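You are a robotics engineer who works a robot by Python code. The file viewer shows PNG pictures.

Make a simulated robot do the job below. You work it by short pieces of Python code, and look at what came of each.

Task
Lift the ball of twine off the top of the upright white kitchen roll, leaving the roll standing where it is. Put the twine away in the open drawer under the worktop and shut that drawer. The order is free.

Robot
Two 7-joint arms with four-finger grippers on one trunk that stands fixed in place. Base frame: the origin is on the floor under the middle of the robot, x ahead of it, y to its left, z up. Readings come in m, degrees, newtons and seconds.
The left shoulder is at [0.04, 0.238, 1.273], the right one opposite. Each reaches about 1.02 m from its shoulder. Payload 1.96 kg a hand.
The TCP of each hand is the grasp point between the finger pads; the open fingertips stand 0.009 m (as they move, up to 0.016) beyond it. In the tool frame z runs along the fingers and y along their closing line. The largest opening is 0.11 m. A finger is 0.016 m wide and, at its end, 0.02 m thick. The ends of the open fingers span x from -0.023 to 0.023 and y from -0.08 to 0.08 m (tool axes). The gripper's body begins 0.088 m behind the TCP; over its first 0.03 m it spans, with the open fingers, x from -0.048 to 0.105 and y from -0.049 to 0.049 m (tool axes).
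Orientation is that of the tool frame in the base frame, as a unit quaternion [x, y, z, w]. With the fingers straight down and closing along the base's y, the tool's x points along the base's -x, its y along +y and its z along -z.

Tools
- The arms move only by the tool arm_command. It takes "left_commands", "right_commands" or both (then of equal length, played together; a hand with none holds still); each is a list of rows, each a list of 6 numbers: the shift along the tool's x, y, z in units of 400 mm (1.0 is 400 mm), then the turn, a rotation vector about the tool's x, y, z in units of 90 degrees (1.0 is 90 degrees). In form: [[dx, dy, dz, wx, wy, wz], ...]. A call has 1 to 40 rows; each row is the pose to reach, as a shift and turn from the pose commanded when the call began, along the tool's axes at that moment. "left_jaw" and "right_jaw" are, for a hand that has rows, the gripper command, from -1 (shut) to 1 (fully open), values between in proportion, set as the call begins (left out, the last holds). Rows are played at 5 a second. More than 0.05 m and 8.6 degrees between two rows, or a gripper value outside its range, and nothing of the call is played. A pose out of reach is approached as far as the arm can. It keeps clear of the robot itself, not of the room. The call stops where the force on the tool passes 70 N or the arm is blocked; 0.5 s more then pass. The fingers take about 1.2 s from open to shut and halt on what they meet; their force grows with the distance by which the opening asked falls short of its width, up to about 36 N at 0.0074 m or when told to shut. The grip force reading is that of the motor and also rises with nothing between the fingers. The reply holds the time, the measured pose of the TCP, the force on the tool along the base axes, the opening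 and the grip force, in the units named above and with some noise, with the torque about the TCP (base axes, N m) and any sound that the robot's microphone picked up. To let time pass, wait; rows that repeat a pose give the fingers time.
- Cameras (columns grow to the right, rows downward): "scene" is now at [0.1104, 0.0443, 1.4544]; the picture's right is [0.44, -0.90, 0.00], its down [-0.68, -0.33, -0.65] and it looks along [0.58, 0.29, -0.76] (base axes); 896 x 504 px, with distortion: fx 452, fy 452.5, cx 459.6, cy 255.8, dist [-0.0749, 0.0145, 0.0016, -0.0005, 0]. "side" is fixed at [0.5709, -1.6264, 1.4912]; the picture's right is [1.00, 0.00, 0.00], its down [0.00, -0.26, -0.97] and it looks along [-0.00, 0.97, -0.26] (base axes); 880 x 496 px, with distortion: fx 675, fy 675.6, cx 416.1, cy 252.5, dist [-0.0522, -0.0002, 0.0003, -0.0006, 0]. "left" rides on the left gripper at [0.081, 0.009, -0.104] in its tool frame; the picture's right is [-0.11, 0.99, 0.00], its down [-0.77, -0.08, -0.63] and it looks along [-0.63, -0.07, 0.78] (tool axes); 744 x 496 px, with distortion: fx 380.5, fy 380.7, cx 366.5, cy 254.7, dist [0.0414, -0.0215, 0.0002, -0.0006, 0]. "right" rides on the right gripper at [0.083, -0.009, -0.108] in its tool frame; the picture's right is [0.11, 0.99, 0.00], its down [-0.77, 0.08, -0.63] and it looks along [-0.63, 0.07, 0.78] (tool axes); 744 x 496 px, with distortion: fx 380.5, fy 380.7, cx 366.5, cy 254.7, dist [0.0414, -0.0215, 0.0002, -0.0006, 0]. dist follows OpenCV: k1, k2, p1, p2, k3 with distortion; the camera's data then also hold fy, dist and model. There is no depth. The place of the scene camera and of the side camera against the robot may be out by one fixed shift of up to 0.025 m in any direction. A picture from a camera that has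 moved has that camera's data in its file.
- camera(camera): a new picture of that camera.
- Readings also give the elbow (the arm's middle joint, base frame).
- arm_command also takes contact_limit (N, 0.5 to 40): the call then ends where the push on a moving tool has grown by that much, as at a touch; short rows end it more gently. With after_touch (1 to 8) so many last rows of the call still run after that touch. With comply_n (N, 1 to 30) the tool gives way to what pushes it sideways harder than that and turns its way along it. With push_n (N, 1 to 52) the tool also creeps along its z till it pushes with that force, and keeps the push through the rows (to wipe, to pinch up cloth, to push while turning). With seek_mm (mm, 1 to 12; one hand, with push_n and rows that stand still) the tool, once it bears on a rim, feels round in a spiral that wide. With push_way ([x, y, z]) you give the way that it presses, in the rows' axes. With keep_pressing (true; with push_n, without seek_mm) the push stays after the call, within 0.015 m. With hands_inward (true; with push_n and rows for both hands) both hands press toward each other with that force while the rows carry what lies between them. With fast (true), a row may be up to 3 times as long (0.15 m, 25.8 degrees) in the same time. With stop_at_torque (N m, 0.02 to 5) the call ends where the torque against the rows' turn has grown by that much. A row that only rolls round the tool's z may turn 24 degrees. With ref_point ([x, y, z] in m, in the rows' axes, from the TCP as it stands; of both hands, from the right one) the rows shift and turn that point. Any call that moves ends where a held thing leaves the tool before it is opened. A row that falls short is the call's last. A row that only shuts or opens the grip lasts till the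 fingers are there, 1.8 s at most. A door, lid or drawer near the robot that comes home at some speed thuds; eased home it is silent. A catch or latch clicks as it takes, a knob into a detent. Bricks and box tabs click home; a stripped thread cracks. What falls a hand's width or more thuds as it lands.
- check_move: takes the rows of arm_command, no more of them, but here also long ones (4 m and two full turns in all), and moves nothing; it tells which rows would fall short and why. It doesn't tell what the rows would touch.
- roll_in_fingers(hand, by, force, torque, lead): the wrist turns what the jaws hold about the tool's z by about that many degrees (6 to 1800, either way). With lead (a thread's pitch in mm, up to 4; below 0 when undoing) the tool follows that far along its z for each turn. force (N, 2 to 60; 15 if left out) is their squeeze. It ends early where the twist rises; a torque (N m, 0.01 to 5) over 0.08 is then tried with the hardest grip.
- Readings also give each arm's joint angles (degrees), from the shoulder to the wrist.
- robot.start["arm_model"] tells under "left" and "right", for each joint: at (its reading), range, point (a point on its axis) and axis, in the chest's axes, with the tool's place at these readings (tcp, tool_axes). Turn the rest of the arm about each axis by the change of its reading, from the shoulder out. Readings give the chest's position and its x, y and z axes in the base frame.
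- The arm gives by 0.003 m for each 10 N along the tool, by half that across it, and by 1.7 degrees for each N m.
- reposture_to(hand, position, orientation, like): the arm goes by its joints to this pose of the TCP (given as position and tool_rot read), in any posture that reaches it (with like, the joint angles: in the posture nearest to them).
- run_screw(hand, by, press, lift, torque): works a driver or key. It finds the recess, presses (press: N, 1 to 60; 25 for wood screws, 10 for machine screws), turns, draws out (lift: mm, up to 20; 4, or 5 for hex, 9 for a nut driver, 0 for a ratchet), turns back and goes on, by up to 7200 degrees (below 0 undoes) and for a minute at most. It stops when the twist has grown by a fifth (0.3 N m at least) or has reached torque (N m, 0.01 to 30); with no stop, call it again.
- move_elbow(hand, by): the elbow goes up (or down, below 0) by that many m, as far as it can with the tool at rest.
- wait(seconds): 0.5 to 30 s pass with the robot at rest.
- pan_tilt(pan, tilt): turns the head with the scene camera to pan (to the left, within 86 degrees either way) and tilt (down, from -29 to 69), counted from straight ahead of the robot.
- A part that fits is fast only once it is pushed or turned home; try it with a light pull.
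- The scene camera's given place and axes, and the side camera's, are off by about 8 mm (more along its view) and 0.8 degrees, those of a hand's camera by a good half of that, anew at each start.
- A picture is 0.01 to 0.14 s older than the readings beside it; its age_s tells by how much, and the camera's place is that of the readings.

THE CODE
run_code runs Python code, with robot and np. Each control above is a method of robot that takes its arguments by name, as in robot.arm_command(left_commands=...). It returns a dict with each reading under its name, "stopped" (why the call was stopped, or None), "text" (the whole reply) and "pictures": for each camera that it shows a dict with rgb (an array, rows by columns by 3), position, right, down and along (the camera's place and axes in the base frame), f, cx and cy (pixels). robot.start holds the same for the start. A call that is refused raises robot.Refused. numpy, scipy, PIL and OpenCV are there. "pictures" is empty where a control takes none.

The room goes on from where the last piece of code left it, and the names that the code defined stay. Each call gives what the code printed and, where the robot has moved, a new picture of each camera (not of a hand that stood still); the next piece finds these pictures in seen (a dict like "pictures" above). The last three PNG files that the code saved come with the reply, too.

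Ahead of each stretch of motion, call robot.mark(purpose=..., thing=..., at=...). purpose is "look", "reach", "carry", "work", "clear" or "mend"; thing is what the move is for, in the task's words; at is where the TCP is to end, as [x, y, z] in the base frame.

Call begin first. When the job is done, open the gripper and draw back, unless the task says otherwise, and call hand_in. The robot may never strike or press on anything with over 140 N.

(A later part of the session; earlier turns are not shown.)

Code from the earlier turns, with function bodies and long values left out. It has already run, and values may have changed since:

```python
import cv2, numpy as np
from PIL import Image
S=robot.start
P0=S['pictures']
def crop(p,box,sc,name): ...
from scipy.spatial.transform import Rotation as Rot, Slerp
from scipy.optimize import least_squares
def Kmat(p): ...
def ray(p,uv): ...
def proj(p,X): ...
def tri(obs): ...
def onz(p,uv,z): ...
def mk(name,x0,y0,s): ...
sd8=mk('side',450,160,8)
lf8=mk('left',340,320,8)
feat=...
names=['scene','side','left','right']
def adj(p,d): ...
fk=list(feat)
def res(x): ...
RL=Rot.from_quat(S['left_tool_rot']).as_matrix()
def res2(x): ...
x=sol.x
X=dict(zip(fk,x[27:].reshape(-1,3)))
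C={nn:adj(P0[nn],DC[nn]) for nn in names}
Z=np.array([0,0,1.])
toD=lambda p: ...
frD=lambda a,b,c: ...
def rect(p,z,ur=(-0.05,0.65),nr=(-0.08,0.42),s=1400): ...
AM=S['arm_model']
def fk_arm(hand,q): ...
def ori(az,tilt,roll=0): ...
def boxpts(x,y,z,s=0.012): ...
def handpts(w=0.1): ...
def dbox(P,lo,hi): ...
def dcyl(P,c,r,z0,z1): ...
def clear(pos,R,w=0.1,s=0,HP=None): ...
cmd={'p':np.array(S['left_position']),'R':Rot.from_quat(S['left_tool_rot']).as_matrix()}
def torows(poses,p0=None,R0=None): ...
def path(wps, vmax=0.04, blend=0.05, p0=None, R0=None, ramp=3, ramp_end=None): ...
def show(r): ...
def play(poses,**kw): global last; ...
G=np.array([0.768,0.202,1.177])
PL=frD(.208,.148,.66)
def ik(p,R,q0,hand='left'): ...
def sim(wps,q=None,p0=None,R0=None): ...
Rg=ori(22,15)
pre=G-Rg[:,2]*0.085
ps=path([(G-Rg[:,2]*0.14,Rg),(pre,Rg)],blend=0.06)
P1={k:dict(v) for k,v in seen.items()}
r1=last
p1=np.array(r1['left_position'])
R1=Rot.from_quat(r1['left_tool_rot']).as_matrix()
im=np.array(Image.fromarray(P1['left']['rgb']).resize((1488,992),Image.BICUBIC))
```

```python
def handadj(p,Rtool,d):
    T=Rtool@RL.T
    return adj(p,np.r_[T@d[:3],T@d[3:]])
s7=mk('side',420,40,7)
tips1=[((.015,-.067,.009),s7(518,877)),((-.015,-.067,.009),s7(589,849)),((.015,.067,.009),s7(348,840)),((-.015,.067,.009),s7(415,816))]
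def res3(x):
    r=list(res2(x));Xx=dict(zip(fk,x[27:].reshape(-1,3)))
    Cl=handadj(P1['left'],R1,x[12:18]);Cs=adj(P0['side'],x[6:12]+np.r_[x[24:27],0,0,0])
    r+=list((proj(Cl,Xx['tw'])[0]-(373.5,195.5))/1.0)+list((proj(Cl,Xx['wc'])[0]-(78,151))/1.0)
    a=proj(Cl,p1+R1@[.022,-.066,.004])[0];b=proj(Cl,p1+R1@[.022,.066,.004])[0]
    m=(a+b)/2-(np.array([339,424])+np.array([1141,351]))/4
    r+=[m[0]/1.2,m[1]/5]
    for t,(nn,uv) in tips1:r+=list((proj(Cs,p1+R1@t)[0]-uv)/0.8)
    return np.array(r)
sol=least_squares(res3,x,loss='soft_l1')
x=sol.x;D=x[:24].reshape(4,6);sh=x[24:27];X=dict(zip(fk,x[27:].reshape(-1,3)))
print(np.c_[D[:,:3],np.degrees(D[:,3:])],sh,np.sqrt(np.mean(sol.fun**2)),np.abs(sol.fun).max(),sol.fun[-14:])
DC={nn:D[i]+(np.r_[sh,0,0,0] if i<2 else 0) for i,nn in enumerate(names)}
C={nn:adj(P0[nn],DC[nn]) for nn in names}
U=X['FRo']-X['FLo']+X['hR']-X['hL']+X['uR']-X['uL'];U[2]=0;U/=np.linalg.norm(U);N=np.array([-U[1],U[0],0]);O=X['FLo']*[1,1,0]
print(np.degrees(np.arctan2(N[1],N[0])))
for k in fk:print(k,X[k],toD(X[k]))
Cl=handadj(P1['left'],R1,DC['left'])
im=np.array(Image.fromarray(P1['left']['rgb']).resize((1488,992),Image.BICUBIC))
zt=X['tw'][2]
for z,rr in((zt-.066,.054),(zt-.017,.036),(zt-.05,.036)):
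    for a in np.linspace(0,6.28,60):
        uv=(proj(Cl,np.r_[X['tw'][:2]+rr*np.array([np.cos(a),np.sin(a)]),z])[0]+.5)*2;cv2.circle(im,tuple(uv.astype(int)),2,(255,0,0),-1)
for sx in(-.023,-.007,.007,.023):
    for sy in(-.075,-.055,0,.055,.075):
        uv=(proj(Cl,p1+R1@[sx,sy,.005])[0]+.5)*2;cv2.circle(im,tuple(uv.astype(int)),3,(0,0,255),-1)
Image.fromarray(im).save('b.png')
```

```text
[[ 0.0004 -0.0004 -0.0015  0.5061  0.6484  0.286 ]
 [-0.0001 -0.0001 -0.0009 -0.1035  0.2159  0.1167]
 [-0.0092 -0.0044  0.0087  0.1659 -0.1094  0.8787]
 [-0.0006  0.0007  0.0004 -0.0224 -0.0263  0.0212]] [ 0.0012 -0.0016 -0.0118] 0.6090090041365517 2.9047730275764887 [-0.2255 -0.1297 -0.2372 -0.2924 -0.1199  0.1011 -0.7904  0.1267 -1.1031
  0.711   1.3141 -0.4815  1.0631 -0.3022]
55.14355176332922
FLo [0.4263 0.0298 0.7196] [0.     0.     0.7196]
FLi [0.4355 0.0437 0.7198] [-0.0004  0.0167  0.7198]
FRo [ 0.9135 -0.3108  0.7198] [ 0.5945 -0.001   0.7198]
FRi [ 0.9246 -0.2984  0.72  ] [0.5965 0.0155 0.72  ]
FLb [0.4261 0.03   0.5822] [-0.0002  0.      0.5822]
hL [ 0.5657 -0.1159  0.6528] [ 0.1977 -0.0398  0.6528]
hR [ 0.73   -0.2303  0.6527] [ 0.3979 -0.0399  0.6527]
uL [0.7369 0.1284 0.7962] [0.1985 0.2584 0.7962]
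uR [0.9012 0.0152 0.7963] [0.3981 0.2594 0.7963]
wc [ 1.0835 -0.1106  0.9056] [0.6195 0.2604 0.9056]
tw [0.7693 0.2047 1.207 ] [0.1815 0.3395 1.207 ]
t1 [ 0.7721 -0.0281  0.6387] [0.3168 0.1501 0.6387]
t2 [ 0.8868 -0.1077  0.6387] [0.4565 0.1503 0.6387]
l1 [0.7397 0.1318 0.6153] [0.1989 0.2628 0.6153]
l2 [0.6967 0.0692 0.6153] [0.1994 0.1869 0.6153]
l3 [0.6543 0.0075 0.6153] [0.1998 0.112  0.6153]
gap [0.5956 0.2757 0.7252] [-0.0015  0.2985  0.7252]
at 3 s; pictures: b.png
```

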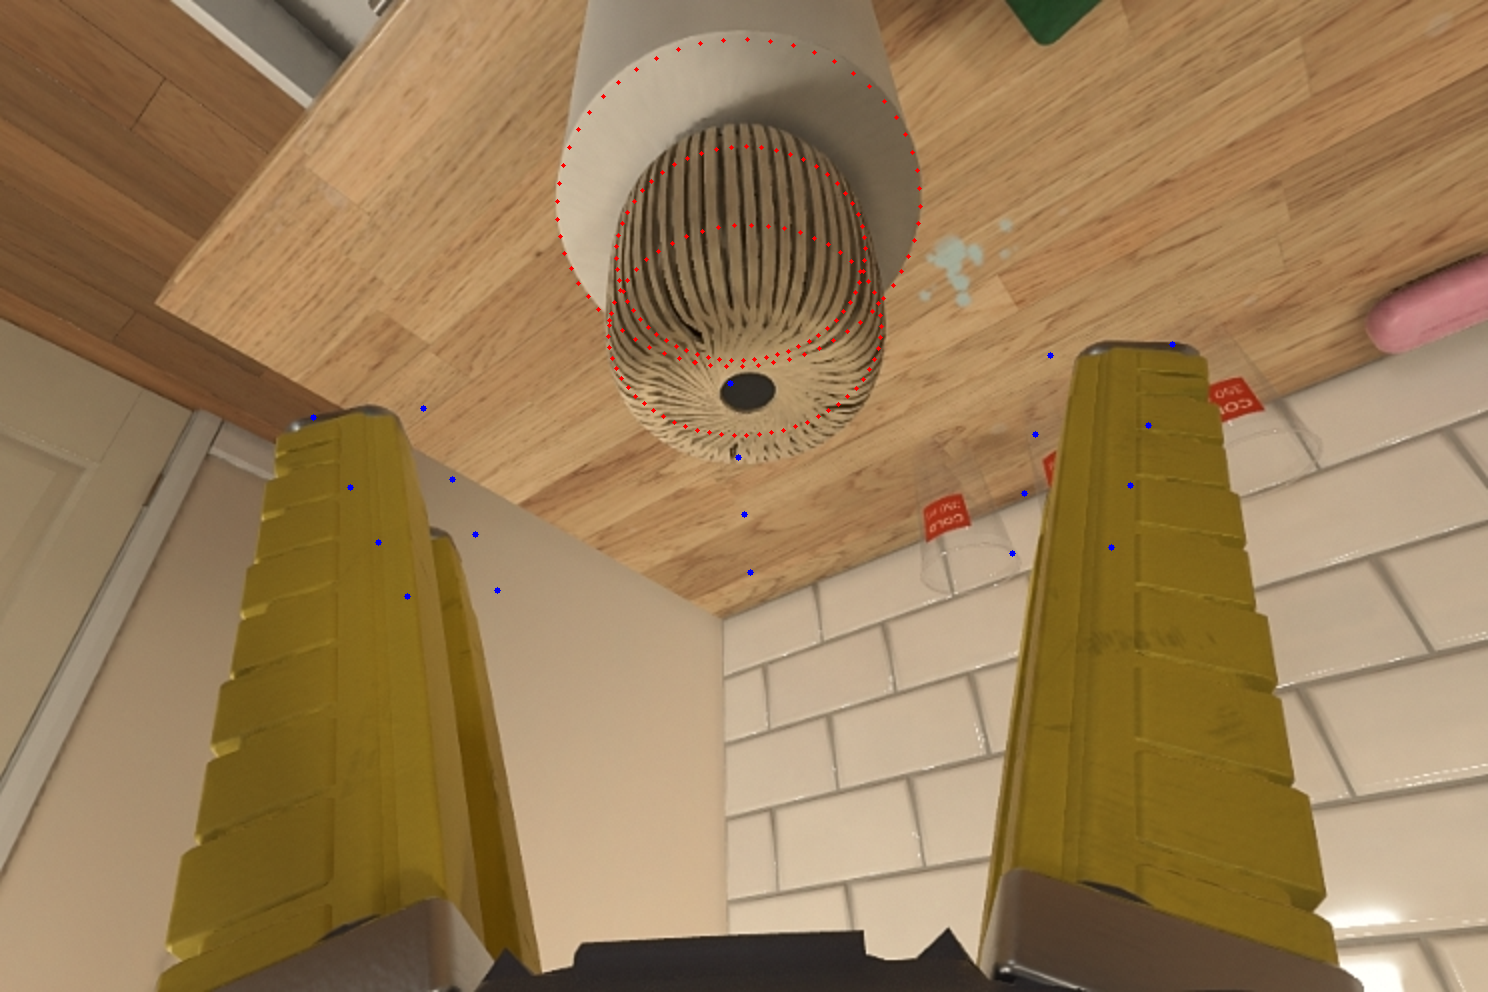

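```python
G=np.array([0.7697,0.2047,1.181])+Rg[:,2]*0.008
robot.mark(purpose='reach',thing='ball of twine',at=[float(v) for v in G])
r=play(path([(G,Rg)],vmax=0.02))
print(G)
```

```text
{'stopped': None, 'clock': 5.3, 'left_position': [0.7724, 0.2061, 1.1749], 'left_tool_rot': [-0.188, 0.973, 0.024, 0.129], 'left_wrist_force': [0.8, 0.1, 0.7], 'left_ft_torque': [0.01, 0.01, 0.01], 'left_width': 0.1099, 'left_grasp_force': 0.1, 'left_joint angles': [103.2, 24.8, -96.3, 68.3, -125.8, 105.9, -148.5], 'left_elbow': [0.4448, 0.3954, 1.3648], "left joints allow a turn about the tool's z of": [30.0, -340.0]}
   left joints allow a turn about the tool's z of: [30.0, -340.0]
   head pan, tilt: [26.1, 49.4]
[0.7716 0.2055 1.1733]
at 5 s; pictures: scene, left, side
```

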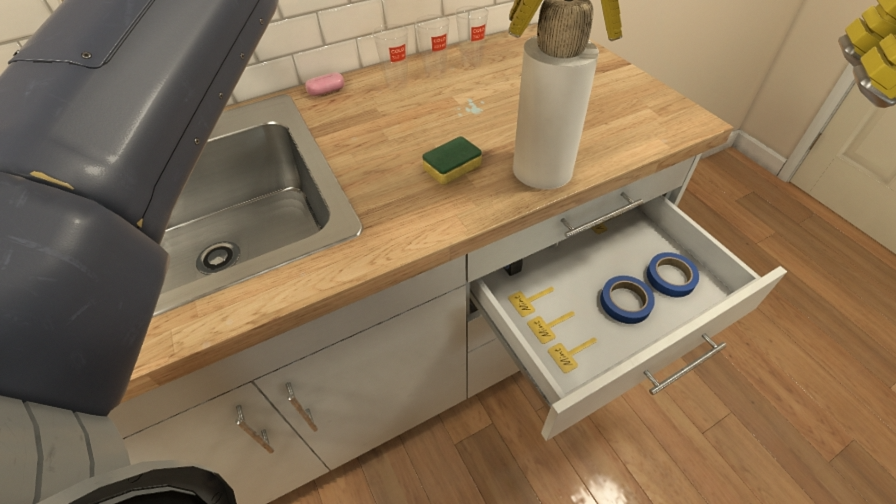

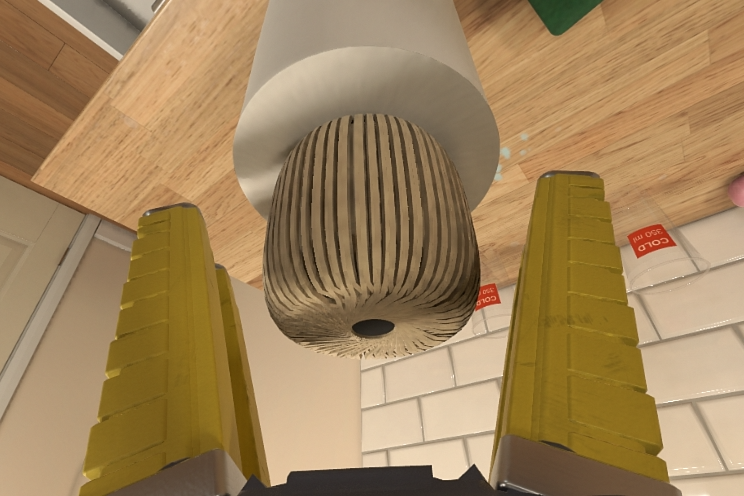

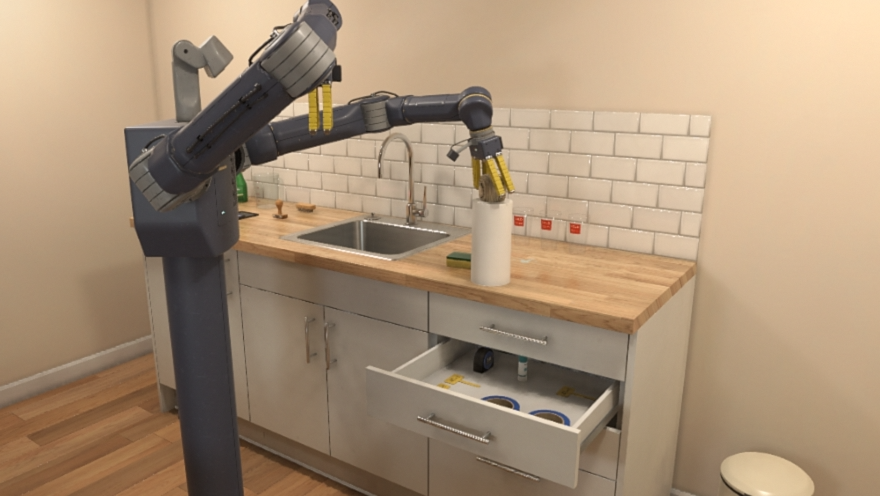

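```python
r=play([(cmd['p'],cmd['R'])],left_jaw=-1)
```

```text
{'stopped': None, 'clock': 6.9, 'left_position': [0.7723, 0.2062, 1.1752], 'left_tool_rot': [-0.188, 0.973, 0.024, 0.13], 'left_wrist_force': [-0.4, 0.6, -0.1], 'left_mean force': [-0.33, 0.2, 0.17], 'left_ft_torque': [-0.01, -0.03, -0.01], 'left_width': 0.0679, 'left_grasp_force': 35.3, 'left_joint angles': [103.2, 24.9, -96.2, 68.4, -125.9, 105.8, -148.4], 'left_elbow': [0.4432, 0.3976, 1.3663], "left joints allow a turn about the tool's z of": [30.0, -340.0]}
   left joints allow a turn about the tool's z of: [30.0, -340.0]
   head pan, tilt: [26.1, 49.4]
at 7 s; pictures: scene, left, side
```

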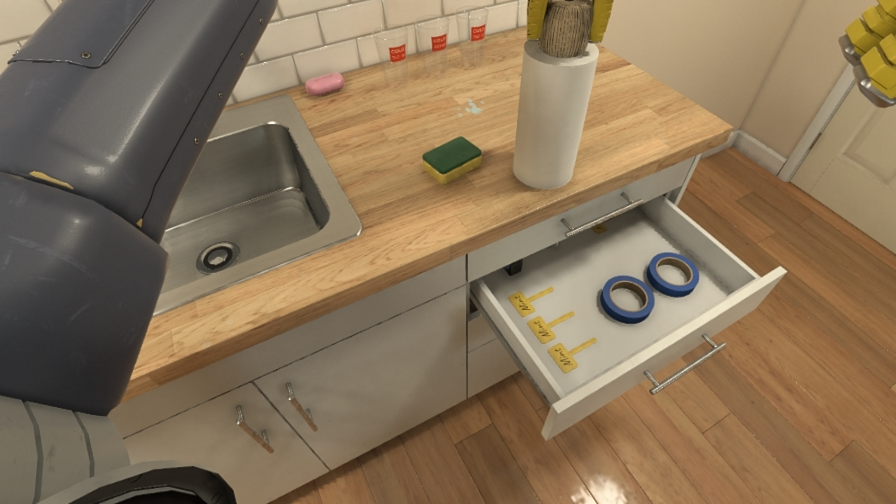

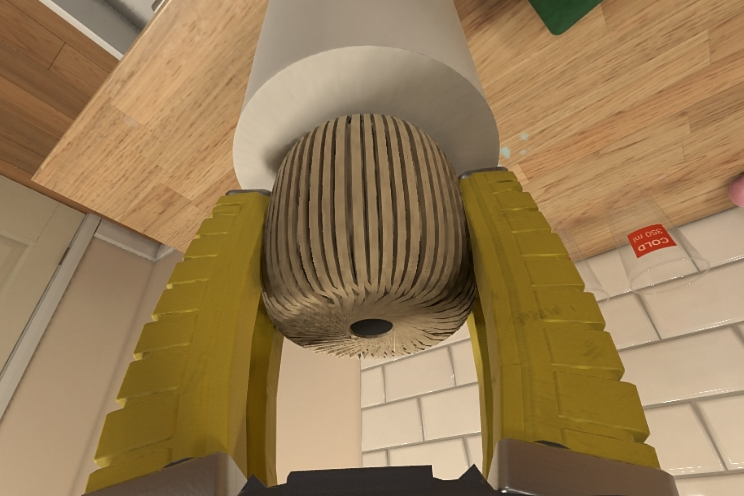

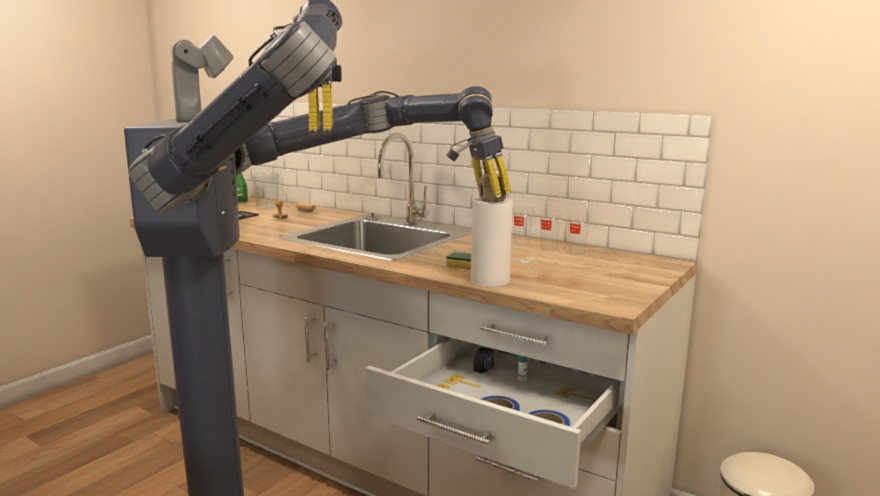

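```python
Pg={k:dict(v) for k,v in seen.items()}
Rp=ori(-12,15);PL=frD(.212,.150,.652)
wps=[(G+Z*.07,Rg),(frD(.2,.15,1.235),ori(5,15)),(frD(.208,.145,.95),Rp),(PL+Z*.085,Rp)]
ps=path(wps,blend=[.03,.09,.05],ramp=4)
print(len(ps),robot.check_move(left_commands=torows(ps))['text'])
HPt=np.r_[handpts(.07),(boxpts((-.03,.03),(-.03,.03),(-.038,.03)))@Rg]
for p,R in ps[::2]:
    c=clear(p,R,HP=HPt);k=min(c,key=c.get);print(np.round(toD(p),3),k,round(c[k],3))
chk=robot.check_move(left_commands=torows(ps))['text']
if 'fall short' not in chk:
    robot.mark(purpose='carry',thing='ball of twine',at=[float(v) for v in PL])
    r=play(ps)
```

```text
22 every row is in reach
[0.183 0.342 1.18 ] roll 0.005
[0.183 0.341 1.223] roll 0.048
[0.189 0.275 1.24 ] roll 0.065
[0.196 0.198 1.232] roll 0.077
[0.201 0.151 1.175] roll 0.076
[0.204 0.148 1.097] roll 0.072
[0.206 0.146 1.019] roll 0.074
[0.208 0.146 0.94 ] top 0.055
[0.21  0.147 0.862] top 0.048
[0.211 0.149 0.787] uh 0.038
[0.212 0.15  0.744] uh 0.041
{'stopped': None, 'clock': 11.7, 'left_position': [0.6857, 0.0314, 0.7378], 'left_tool_rot': [0.103, 0.986, -0.013, 0.131], 'left_wrist_force': [0.4, 0.2, -0.4], 'left_ft_torque': [0.0, -0.03, 0.01], 'left_width': 0.0679, 'left_grasp_force': 35.3, 'left_joint angles': [66.4, 12.3, -99.1, 66.9, -139.1, 69.4, -145.6], 'left_elbow': [0.4395, 0.299, 1.0927], "left joints allow a turn about the tool's z of": [40.0, -330.0]}
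   left joints allow a turn about the tool's z of: [40.0, -330.0]
   head pan, tilt: [26.1, 49.4]
at 12 s; pictures: scene, left, side
```

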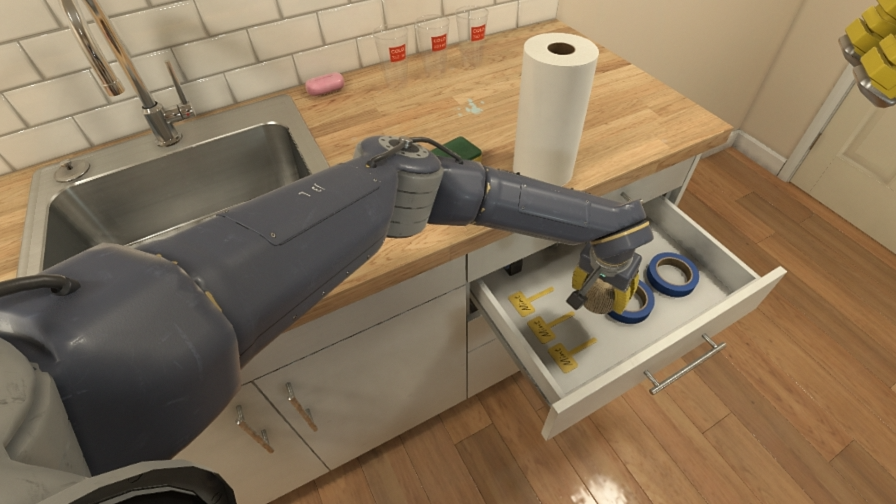

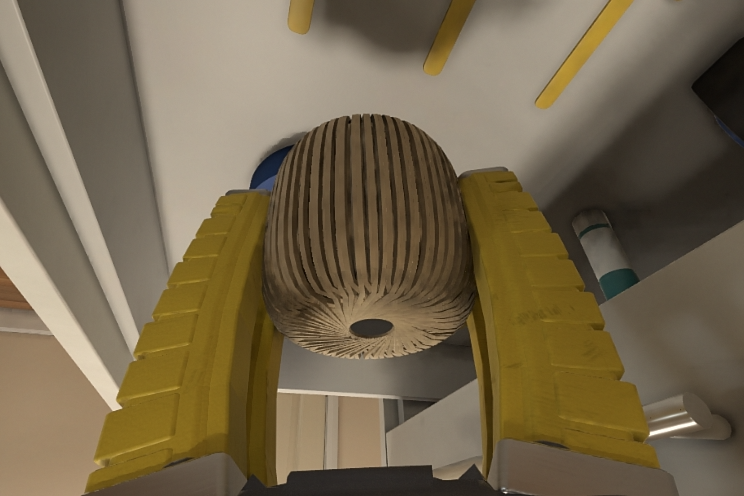

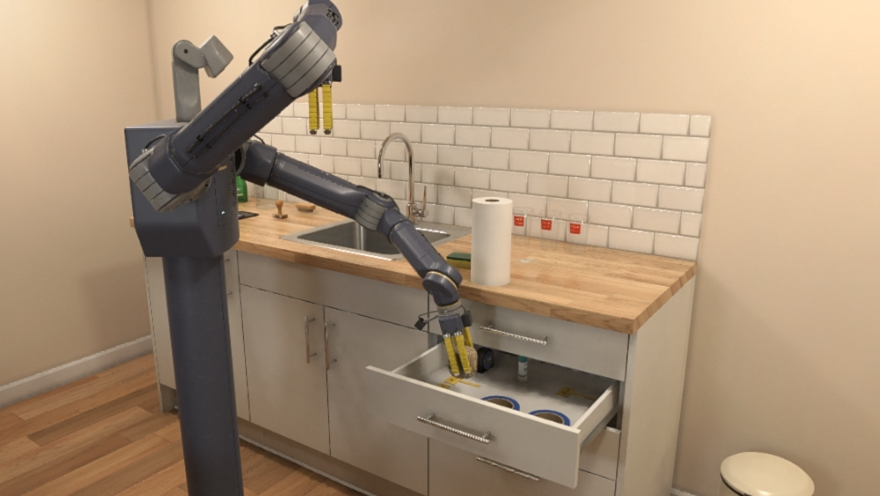

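```python
P2={k:dict(v) for k,v in seen.items()};p2=np.array(last['left_position']);R2=Rot.from_quat(last['left_tool_rot']).as_matrix()
for f in(1,.5):
    Cl=handadj(P2['left'],R2,DC['left']*f)
    for k,uv in(('l3',(298,33)),('l2',(430,74)),('l1',(540,107))):
        print(k,toD(onz(Cl,uv,.615)),toD(tri([(Cl,uv),(C['scene'],feat[k][0][1])])[0]))
    for uv in((251,182),(265,157),(290,146)):
        q=toD(onz(Cl,uv,.615));print('tape edge',q,np.linalg.norm(q[:2]-[.3168,.150]))
tc=PL+Rp@Rg.T@(np.r_[X['tw'][:2],1.138]-[0.7723,0.2062,1.1752]);print('twine bottom centre',toD(tc))
im=P2['left']['rgb'].copy();Cl=handadj(P2['left'],R2,DC['left']*.7)
for rr in(.036,.024):
  for a in np.linspace(0,6.28,60):
    cv2.circle(im,tuple(proj(Cl,tc+rr*np.array([np.cos(a),np.sin(a),0]))[0].astype(int)),1,(255,0,0),-1)
for a in np.linspace(0,6.28,60):
    cv2.circle(im,tuple(proj(Cl,frD(.3168+.056*np.cos(a),.15+.056*np.sin(a),.615))[0].astype(int)),1,(0,255,0),-1)
Image.fromarray(im).save('a.png')
q=ik(PL,Rp,last['left_joint angles']);print(q,toD(fk_arm('left',q)[2]))
```

```text
l3 [0.2026 0.1117 0.615 ] [0.2022 0.1121 0.6129]
l2 [0.2023 0.1861 0.615 ] [0.2105 0.1932 0.5969]
l1 [0.202  0.2602 0.615 ] [0.2082 0.2705 0.5994]
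tape edge [0.3141 0.0961 0.615 ] 0.053943157604625036
tape edge [0.288  0.1035 0.615 ] 0.054704162516252
tape edge [0.274  0.1182 0.615 ] 0.05327510951919968
l3 [0.2055 0.1149 0.615 ] [0.209  0.1154 0.6028]
l2 [0.2059 0.1881 0.615 ] [0.2301 0.2078 0.5625]
l1 [0.2061 0.2611 0.615 ] [0.2141 0.2754 0.592 ]
tape edge [0.3151 0.0986 0.615 ] 0.0514055880782651
tape edge [0.2895 0.1061 0.615 ] 0.05170371995463709
tape edge [0.2759 0.1207 0.615 ] 0.05030879343055391
twine bottom centre [0.209  0.1484 0.6148]
[  58.8443    7.0231  -97.8562   51.5501 -137.3925   60.2727 -150.1583] [[-0.3917 -0.1139  1.2729]
 [-0.4358 -0.0505  1.2729]
 [-0.3525  0.0273  1.2048]
 [-0.1388  0.1826  1.0397]
 [-0.0412  0.1862  0.9796]
 [ 0.1577  0.1272  0.8721]
 [ 0.1707  0.1327  0.819 ]]
at 12 s; pictures: a.png
```

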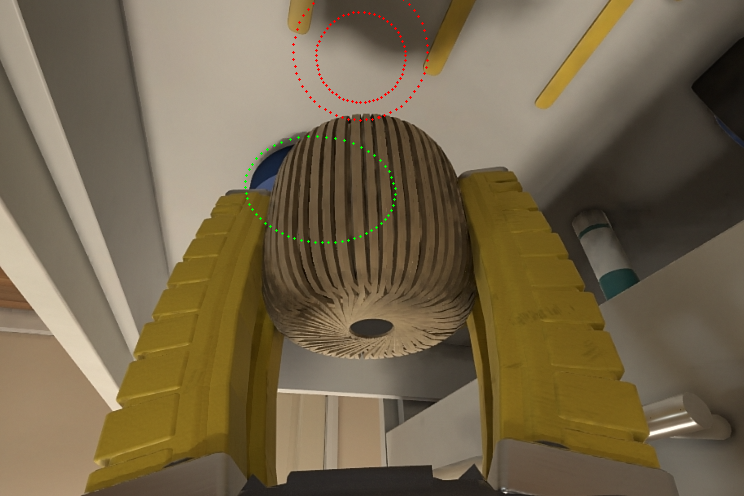

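```python
PL=frD(.219,.150,.652)
robot.mark(purpose='carry',thing='ball of twine',at=[float(v) for v in PL])
r=play(path([(PL+Z*.02,Rp)],vmax=0.025,ramp=2))
if not r['stopped']:
    r=play([(PL+Z*(.02-.004*i),Rp) for i in range(1,10)],contact_limit=3)
```

```text
{'stopped': None, 'clock': 13.1, 'left_position': [0.6917, 0.0285, 0.6723], 'left_tool_rot': [0.103, 0.986, -0.013, 0.131], 'left_wrist_force': [0.2, 0.2, -1.2], 'left_ft_torque': [0.01, 0.01, 0.01], 'left_width': 0.0679, 'left_grasp_force': 35.8, 'left_joint angles': [60.3, 7.5, -97.3, 53.7, -138.2, 62.6, -150.0], 'left_elbow': [0.4238, 0.2639, 1.0468], "left joints allow a turn about the tool's z of": [30.0, -340.0]}
   left joints allow a turn about the tool's z of: [30.0, -340.0]
   head pan, tilt: [26.1, 49.4]
{'stopped': "stopped in row 7 (left hand): the force on the tool changed by as much as was asked; the commanded pose now lies on the row's line, as far along as the tool got", 'clock': 15.0, 'left_position': [0.6933, 0.0292, 0.6518], 'left_tool_rot': [0.103, 0.986, -0.012, 0.131], 'left_wrist_force': [-0.6, 0.3, 0.1], 'left_ft_torque': [0.03, 0.02, -0.04], 'left_width': 0.0679, 'left_grasp_force': 34.7, 'left_joint angles': [58.6, 5.7, -97.1, 48.9, -137.0, 60.1, -151.6], 'left_elbow': [0.4168, 0.2518, 1.0378], "left joints allow a turn about the tool's z of": [30.0, -340.0]}
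   left joints allow a turn about the tool's z of: [30.0, -340.0]
   head pan, tilt: [26.1, 49.4]
   stopped in row 7 (left hand): the force on the tool changed by as much as was asked; the commanded pose now lies on the row's line, as far along as the tool got
at 15 s; pictures: scene, left, side
```

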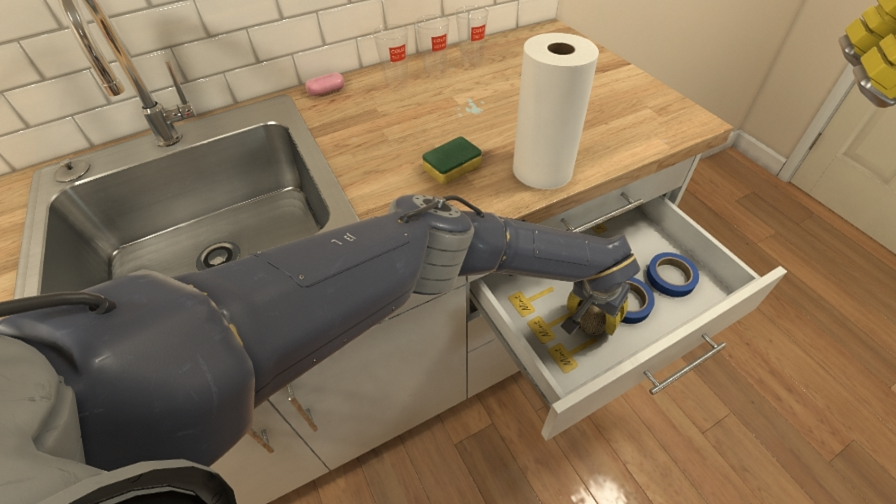

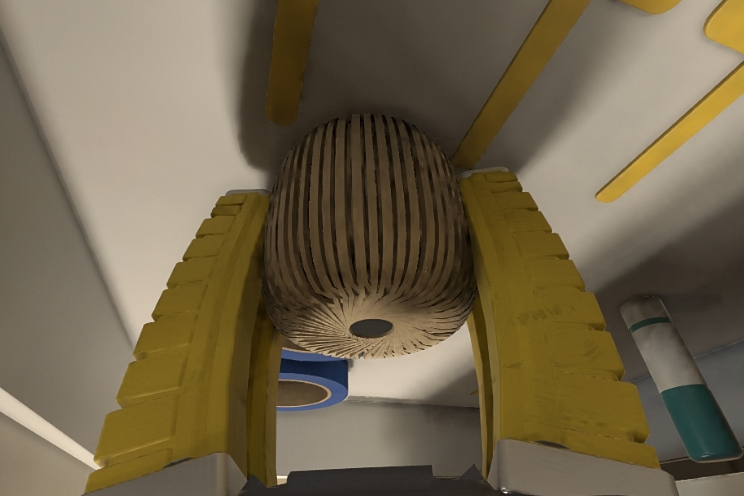

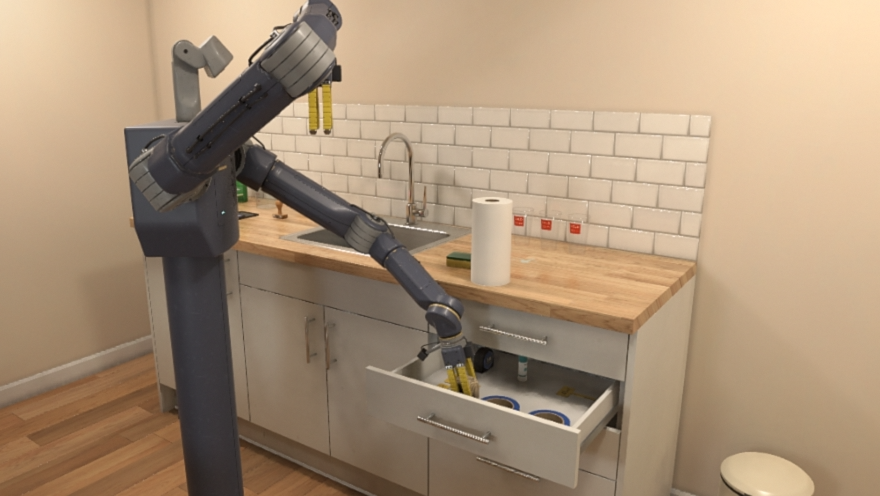

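```python
def closedpts():
    f=np.concatenate([boxpts((-.023-.008*t,.023+.008*t),(-.02-.026*t,.02+.026*t),(.014-.102*t,.014-.102*t)) for t in np.linspace(0,1,14)])
    b=np.r_[boxpts((-.045,.045),(-.045,.045),(-.14,-.088)),boxpts((.075,.11),(-.015,.03),(-.14,-.095))]
    c=np.array([[.045*np.cos(a),.045*np.sin(a),z] for a in np.linspace(0,6.28,20) for z in np.linspace(-.2,-.14,5)])
    return f,np.r_[b,c]
FP,BP=closedpts()
def armclear(q):
    P=toD(fk_arm('left',q)[2]);t=np.linspace(0,1,15)[:,None]
    fa=np.r_[P[3]+(P[4]-P[3])*t,P[4]+(P[5]-P[4])*t]
    return min(dbox(fa,(-2,.26,.866),(.62,1,.906)).min()-.047,dbox(P[5:6],(-2,.26,.866),(.62,1,.906)).min()-.06,dbox(P[5:6],(.197,.252,.79),(.397,.3,.803)).min()-.06)
rng=np.array(AM['left']['range']);qn=np.array(last['left_joint angles'])
out=[]
for kind,u_,z_ in(('panel',.13,.68),('panel',.2,.695),('panel',.25,.695),('handle',.24,.653),('handle',.28,.653)):
  for az in(0,15,30,45):
    for tilt in(25,32,40):
        R=ori(az,tilt)
        ext=((FP@R.T)@N).max()
        n0=(0 if kind=='panel' else -.046)-ext
        q=qn.copy();ok=1e9;jm=1e9;err=0;cl=1e9
        for s in(-.03,.1,.2,.298):
            p=frD(u_,n0+s,z_);q=ik(p,R,q);err=max(err,np.linalg.norm(fk_arm('left',q)[0]-p));jm=min(jm,np.minimum(q-rng[:,0],rng[:,1]-q).min());ok=min(ok,armclear(q))
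        c=clear(p,R,s=.298,HP=BP);k=min(c,key=c.get)
        if jm>-12 and err<.001: print(kind,u_,az,tilt,'jm %.0f arm %.3f body %s %.3f fing-hd %.3f'%(jm,ok,k,c[k],clear(p,R,s=.298,HP=FP)['hd']),np.round(q))
```

```text
panel 0.13 45 25 jm -9 arm 0.016 body cab 0.016 fing-hd 0.046 [  59.   16.  -96.   63. -162.   83.  -95.]
panel 0.2 0 25 jm -7 arm -0.010 body cab -0.008 fing-hd 0.013 [  60.   17.  -94.   59. -149.   59. -136.]
panel 0.2 15 25 jm -7 arm 0.009 body uh -0.002 fing-hd 0.012 [  60.   14.  -94.   57. -154.   66. -122.]
panel 0.2 30 25 jm -4 arm 0.022 body uh -0.002 fing-hd 0.012 [  61.   10.  -95.   52. -156.   73. -111.]
panel 0.2 30 32 jm -11 arm 0.037 body uh -0.001 fing-hd 0.010 [  61.   11.  -99.   55. -164.   73. -103.]
panel 0.2 45 25 jm -1 arm 0.027 body uh -0.003 fing-hd 0.012 [  61.    6.  -95.   43. -155.   78. -103.]
panel 0.2 45 32 jm -5 arm 0.051 body uh -0.001 fing-hd 0.010 [  62.    5. -100.   45. -161.   79.  -96.]
panel 0.2 45 40 jm -8 arm 0.066 body uh 0.006 fing-hd 0.008 [  62.    3. -106.   45. -166.   81.  -89.]
panel 0.25 0 25 jm -1 arm -0.010 body cab -0.008 fing-hd 0.012 [  61.    8.  -91.   42. -142.   55. -145.]
panel 0.25 0 32 jm -11 arm 0.003 body uh -0.006 fing-hd 0.010 [  59.   11.  -93.   49. -153.   51. -132.]
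panel 0.25 15 25 jm -0 arm 0.009 body uh -0.005 fing-hd 0.012 [  61.    5.  -92.   38. -147.   61. -130.]
panel 0.25 15 32 jm -9 arm 0.028 body uh -0.006 fing-hd 0.010 [  60.    7.  -95.   45. -157.   60. -118.]
panel 0.25 30 25 jm 2 arm 0.022 body uh -0.005 fing-hd 0.012 [  61.   -1.  -93.   28. -148.   65. -120.]
panel 0.25 30 32 jm -4 arm 0.044 body uh -0.004 fing-hd 0.010 [  61.    1.  -97.   35. -156.   65. -109.]
panel 0.25 30 40 jm -10 arm 0.067 body uh -0.000 fing-hd 0.008 [  61.    1. -103.   38. -165.   67.  -98.]
handle 0.24 0 25 jm -3 arm 0.035 body uh 0.005 fing-hd 0.001 [  57.    6.  -94.   43. -146.   53. -137.]
handle 0.24 15 25 jm -2 arm 0.055 body uh 0.014 fing-hd 0.000 [  58.    2.  -95.   38. -150.   59. -123.]
handle 0.24 15 32 jm -10 arm 0.058 body uh 0.028 fing-hd 0.000 [  57.    4.  -99.   43. -160.   58. -111.]
handle 0.24 30 25 jm -2 arm 0.068 body uh 0.025 fing-hd 0.000 [  58.   -4.  -96.   28. -149.   63. -114.]
handle 0.24 30 32 jm -4 arm 0.088 body uh 0.038 fing-hd -0.000 [  58.   -3. -102.   33. -157.   64. -103.]
handle 0.24 30 40 jm -8 arm 0.099 body uh 0.053 fing-hd 0.000 [  58.   -4. -109.   35. -164.   65.  -92.]
handle 0.28 0 25 jm 2 arm 0.036 body uh 0.005 fing-hd 0.001 [  57.   -9.  -86.   11. -134.   44. -157.]
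handle 0.28 0 32 jm -6 arm 0.051 body uh 0.013 fing-hd 0.000 [  57.   -1.  -94.   30. -148.   43. -133.]
handle 0.28 15 32 jm -6 arm 0.073 body uh 0.027 fing-hd 0.000 [  57.   -9.  -97.   16. -148.   47. -123.]
handle 0.28 15 40 jm -7 arm 0.088 body uh 0.040 fing-hd 0.000 [  57.   -6. -106.   27. -160.   49. -103.]
at 15 s; pictures: none, as the robot has not moved
```

```python
def contact_n(R,u_,z_):
    for n_ in np.arange(-.12,0,.001):
        P=toD(frD(u_,n_,z_)+FP@R.T)
        if (np.hypot(P[:,1]+.04,P[:,2]-.653)).min()<.0068:return n_
for u_,az,tilt in((.235,18,28),(.235,22,30),(.23,28,30),(.25,15,32),(.235,20,35),(.225,25,25)):
    Rq=ori(az,tilt);z_=.635;nc=contact_n(Rq,u_,z_)
    up=cmd['p']-Rp[:,2]*.06+Z*.07
    w1=path([(up,Rp),(frD(u_-.02,nc-.035,.785),Rq),(frD(u_,nc-.02,z_),Rq)],blend=.04)
    w2=[(frD(u_,nc+s,z_),Rq) for s in np.linspace(0,.315,10)]
    c=clear(frD(u_,nc+.298,z_),Rq,s=.298,HP=BP);k=min(c,key=c.get)
    print(u_,az,tilt,round(nc,3),len(w1),k,round(c[k],3),[round(np.linalg.norm(p-R[:,2]*.228-[.04,.238,1.273]),3) for p,R in(w1[-1],w2[-1])],robot.check_move(left_commands=torows(w1+w2))['text'])
```

```text
0.235 18 28 -0.076 16 uh 0.029 [np.float64(0.759), np.float64(0.774)] left hand would fall short: row 16 (row 16: the arm would meet the robot's body; short by 0.009 m and 0.0 degrees; another posture of the arm reaches the last pose)
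0.235 22 30 -0.075 16 uh 0.036 [np.float64(0.764), np.float64(0.776)] left hand would fall short: row 15, 16 (row 15: the arm would meet the robot's body; short by 0.022 m and 0.0 degrees; another posture of the arm reaches the last pose)
0.23 28 30 -0.074 16 uh 0.042 [np.float64(0.77), np.float64(0.779)] left hand would fall short: row 14, 15, 16, 17 (row 14: the arm would meet the robot's body; short by 0.011 m and 0.0 degrees; another posture of the arm reaches the last pose)
0.25 15 32 -0.076 16 uh 0.031 [np.float64(0.766), np.float64(0.779)] left hand would fall short: row 15, 16 (row 15: the arm would meet the robot's body; short by 0.021 m and 0.0 degrees; another posture of the arm reaches the last pose)
0.235 20 35 -0.075 16 uh 0.046 [np.float64(0.763), np.float64(0.769)] left hand would fall short: row 14, 15, 16, 17 (row 14: the arm would meet the robot's body; short by 0.011 m and 0.0 degrees; another posture of the arm reaches the last pose)
0.225 25 25 -0.075 16 uh 0.031 [np.float64(0.76), np.float64(0.777)] left hand would fall short: row 16 (row 16: the arm would meet the robot's body; short by 0.007 m and 0.0 degrees; another posture of the arm reaches the last pose)
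at 15 s; pictures: scene, side
```

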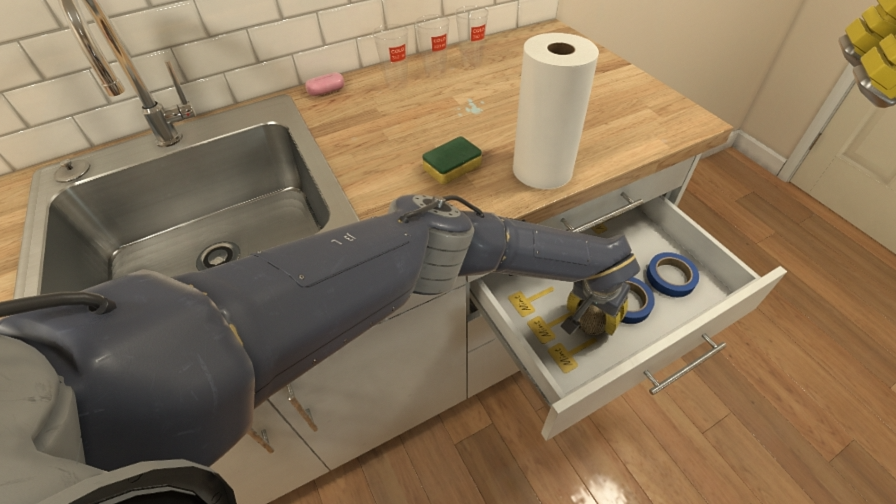

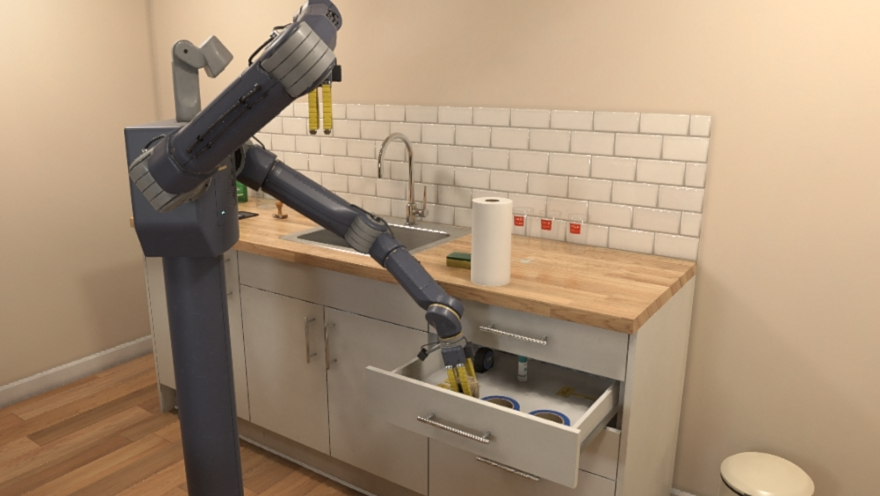

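```python
u_=.235;z_=.635
def pushpose(s,a0,a1):
    t=np.clip(s/.2,0,1);R=ori(a0[0]+(a1[0]-a0[0])*t,a0[1]+(a1[1]-a0[1])*t)
    return frD(u_,NC0+(NC1-NC0)*t+s,z_),R
for a0,a1 in(((10,18),(22,30)),((15,20),(22,30)),((5,20),(20,32))):
    NC0=contact_n(ori(*a0),u_,z_);NC1=contact_n(ori(*a1),u_,z_)
    w1=path([(up,Rp),(frD(u_-.02,NC0-.025,.785),ori(*a0)),pushpose(-.02,a0,a1)],blend=.04)
    w2=[pushpose(s,a0,a1) for s in np.linspace(0,.315,12)]
    print(a0,a1,NC0,NC1,robot.check_move(left_commands=torows(w1+w2))['text'])
a0,a1=(10,18),(22,30);NC0=contact_n(ori(*a0),u_,z_);NC1=contact_n(ori(*a1),u_,z_)
up=cmd['p']-Rp[:,2]*.05+Z*.04
wa=path([(up,Rp)],vmax=.03,ramp=2,ramp_end=1)
wb=path([(up+Z*.05-N*.03,Rp),(frD(u_-.015,NC0-.025,.79),ori(*a0)),pushpose(-.02,a0,a1)],blend=.05,p0=up,R0=Rp,ramp=1.5)
for W,H in((wa,handpts(.11)),(wb,np.r_[FP,BP])):
  for p,R in W:
    c=clear(p,R,HP=H);k=min(c,key=c.get);print(np.round(toD(p),3),k,round(c[k],3),'open fingers/front',round(clear(p,R,w=.11)['front'],3))
```

```text
(10, 18) (22, 30) -0.07899999999999996 -0.07499999999999996 every row is in reach
(15, 20) (22, 30) -0.07799999999999996 -0.07499999999999996 every row is in reach
(5, 20) (20, 32) -0.07899999999999996 -0.07499999999999996 every row is in reach
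[0.218 0.152 0.66 ] tape 0.014 open fingers/front 0.044
[0.216 0.151 0.679] tape 0.032 open fingers/front 0.045
[0.213 0.149 0.702] uh 0.032 open fingers/front 0.046
[0.21  0.148 0.724] uh 0.03 open fingers/front 0.047
[0.208 0.147 0.74 ] uh 0.029 open fingers/front 0.048
[0.208 0.138 0.755] top 0.073 open fingers/front 0.042
[0.208 0.113 0.782] front 0.08 open fingers/front 0.045
[0.21  0.077 0.79 ] front 0.058 open fingers/front 0.05
[0.212 0.039 0.79 ] front 0.048 open fingers/front 0.053
[0.214 0.002 0.79 ] front 0.048 open fingers/front 0.053
[ 0.216 -0.036  0.79 ] front 0.057 open fingers/front 0.05
[ 0.218 -0.073  0.789] front 0.073 open fingers/front 0.055
[ 0.222 -0.1    0.764] front 0.076 open fingers/front 0.045
[ 0.226 -0.102  0.727] hd 0.064 open fingers/front 0.027
[ 0.23  -0.101  0.69 ] hd 0.032 open fingers/front 0.026
[ 0.233 -0.1    0.652] hd 0.021 open fingers/front 0.025
[ 0.235 -0.099  0.635] hd 0.02 open fingers/front 0.024
at 15 s; pictures: scene, side
```

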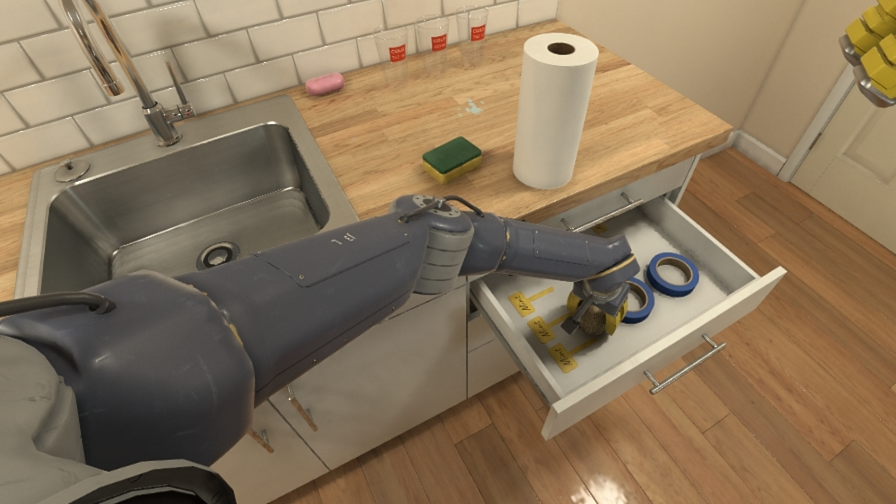

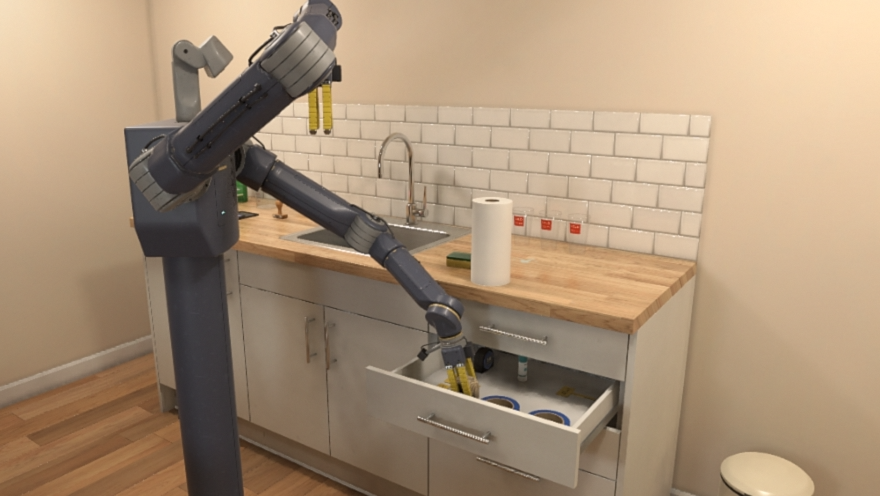

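```python
robot.mark(purpose='clear',thing='ball of twine',at=[float(v) for v in up])
r=play([(cmd['p'],cmd['R'])],left_jaw=0.8)
assert r['left_width']>0.09
r=play(path([(up,Rp)],vmax=.03,ramp=2,ramp_end=1.5))
```

```text
{'stopped': None, 'clock': 15.8, 'left_position': [0.6932, 0.0275, 0.6515], 'left_tool_rot': [0.103, 0.986, -0.012, 0.131], 'left_wrist_force': [-0.4, 0.0, 0.6], 'left_mean force': [0.19, 0.28, -0.09], 'left_ft_torque': [0.03, -0.01, 0.0], 'left_width': 0.0988, 'left_grasp_force': 0.4, 'left_joint angles': [58.6, 5.5, -97.1, 48.6, -136.9, 60.0, -151.8], 'left_elbow': [0.4156, 0.2465, 1.0379], "left joints allow a turn about the tool's z of": [30.0, -340.0]}
   left joints allow a turn about the tool's z of: [30.0, -340.0]
   head pan, tilt: [26.1, 49.4]
{'stopped': None, 'clock': 17.2, 'left_position': [0.6794, 0.0311, 0.7404], 'left_tool_rot': [0.103, 0.986, -0.014, 0.13], 'left_wrist_force': [-0.1, -0.4, 0.4], 'left_ft_torque': [-0.01, 0.0, -0.04], 'left_width': 0.0988, 'left_grasp_force': 1.6, 'left_joint angles': [66.8, 12.8, -99.9, 68.8, -139.2, 69.6, -144.1], 'left_elbow': [0.4419, 0.304, 1.0966], "left joints allow a turn about the tool's z of": [40.0, -330.0]}
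   left joints allow a turn about the tool's z of: [40.0, -330.0]
   head pan, tilt: [26.1, 49.4]
at 17 s; pictures: scene, left, side
```

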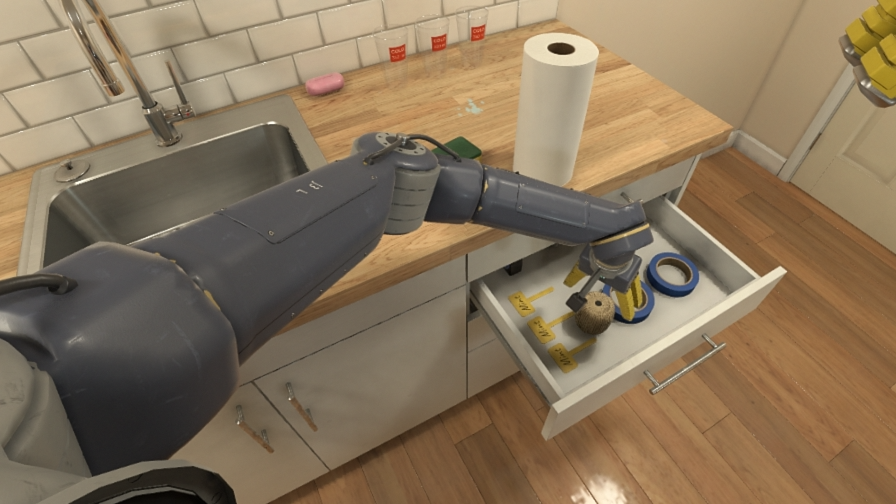

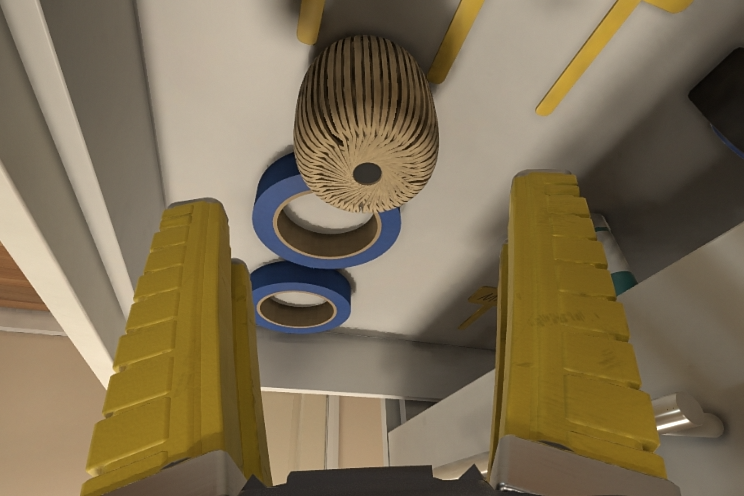

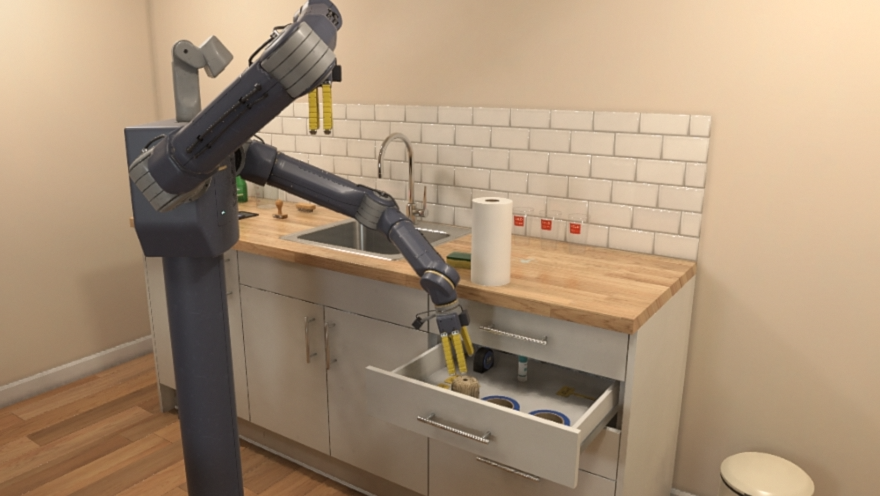

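```python
robot.mark(purpose='reach',thing='drawer',at=[float(v) for v in pushpose(0,a0,a1)[0]])
wb=path([(up+Z*.045-N*.03,Rp),(frD(u_-.015,NC0-.025,.785),ori(*a0)),pushpose(-.02,a0,a1)],blend=.06,ramp=2,ramp_end=3)
r=play(wb,left_jaw=-1)
print(toD(np.array(r['left_position'])))
crop(r['pictures']['side'] if 'side' in r['pictures'] else robot.camera(camera='side')['pictures']['side'],(340,300,560,480),5,'a.png')
```

```text
{'stopped': None, 'clock': 20.4, 'left_position': [0.562, -0.1867, 0.6351], 'left_tool_rot': [-0.087, 0.984, 0.012, 0.152], 'left_wrist_force': [0.5, 0.3, 0.9], 'left_ft_torque': [0.01, 0.01, 0.0], 'left_width': 0.0, 'left_grasp_force': 27.2, 'left_joint angles': [55.9, -18.1, -112.8, 42.9, -146.0, 69.3, -106.5], 'left_elbow': [0.3747, 0.0732, 1.0327], "left joints allow a turn about the tool's z of": [70.0, -280.0]}
   left joints allow a turn about the tool's z of: [70.0, -280.0]
   head pan, tilt: [26.1, 49.4]
[ 0.2351 -0.1001  0.6351]
at 20 s; pictures: scene, left, side, a.png
```

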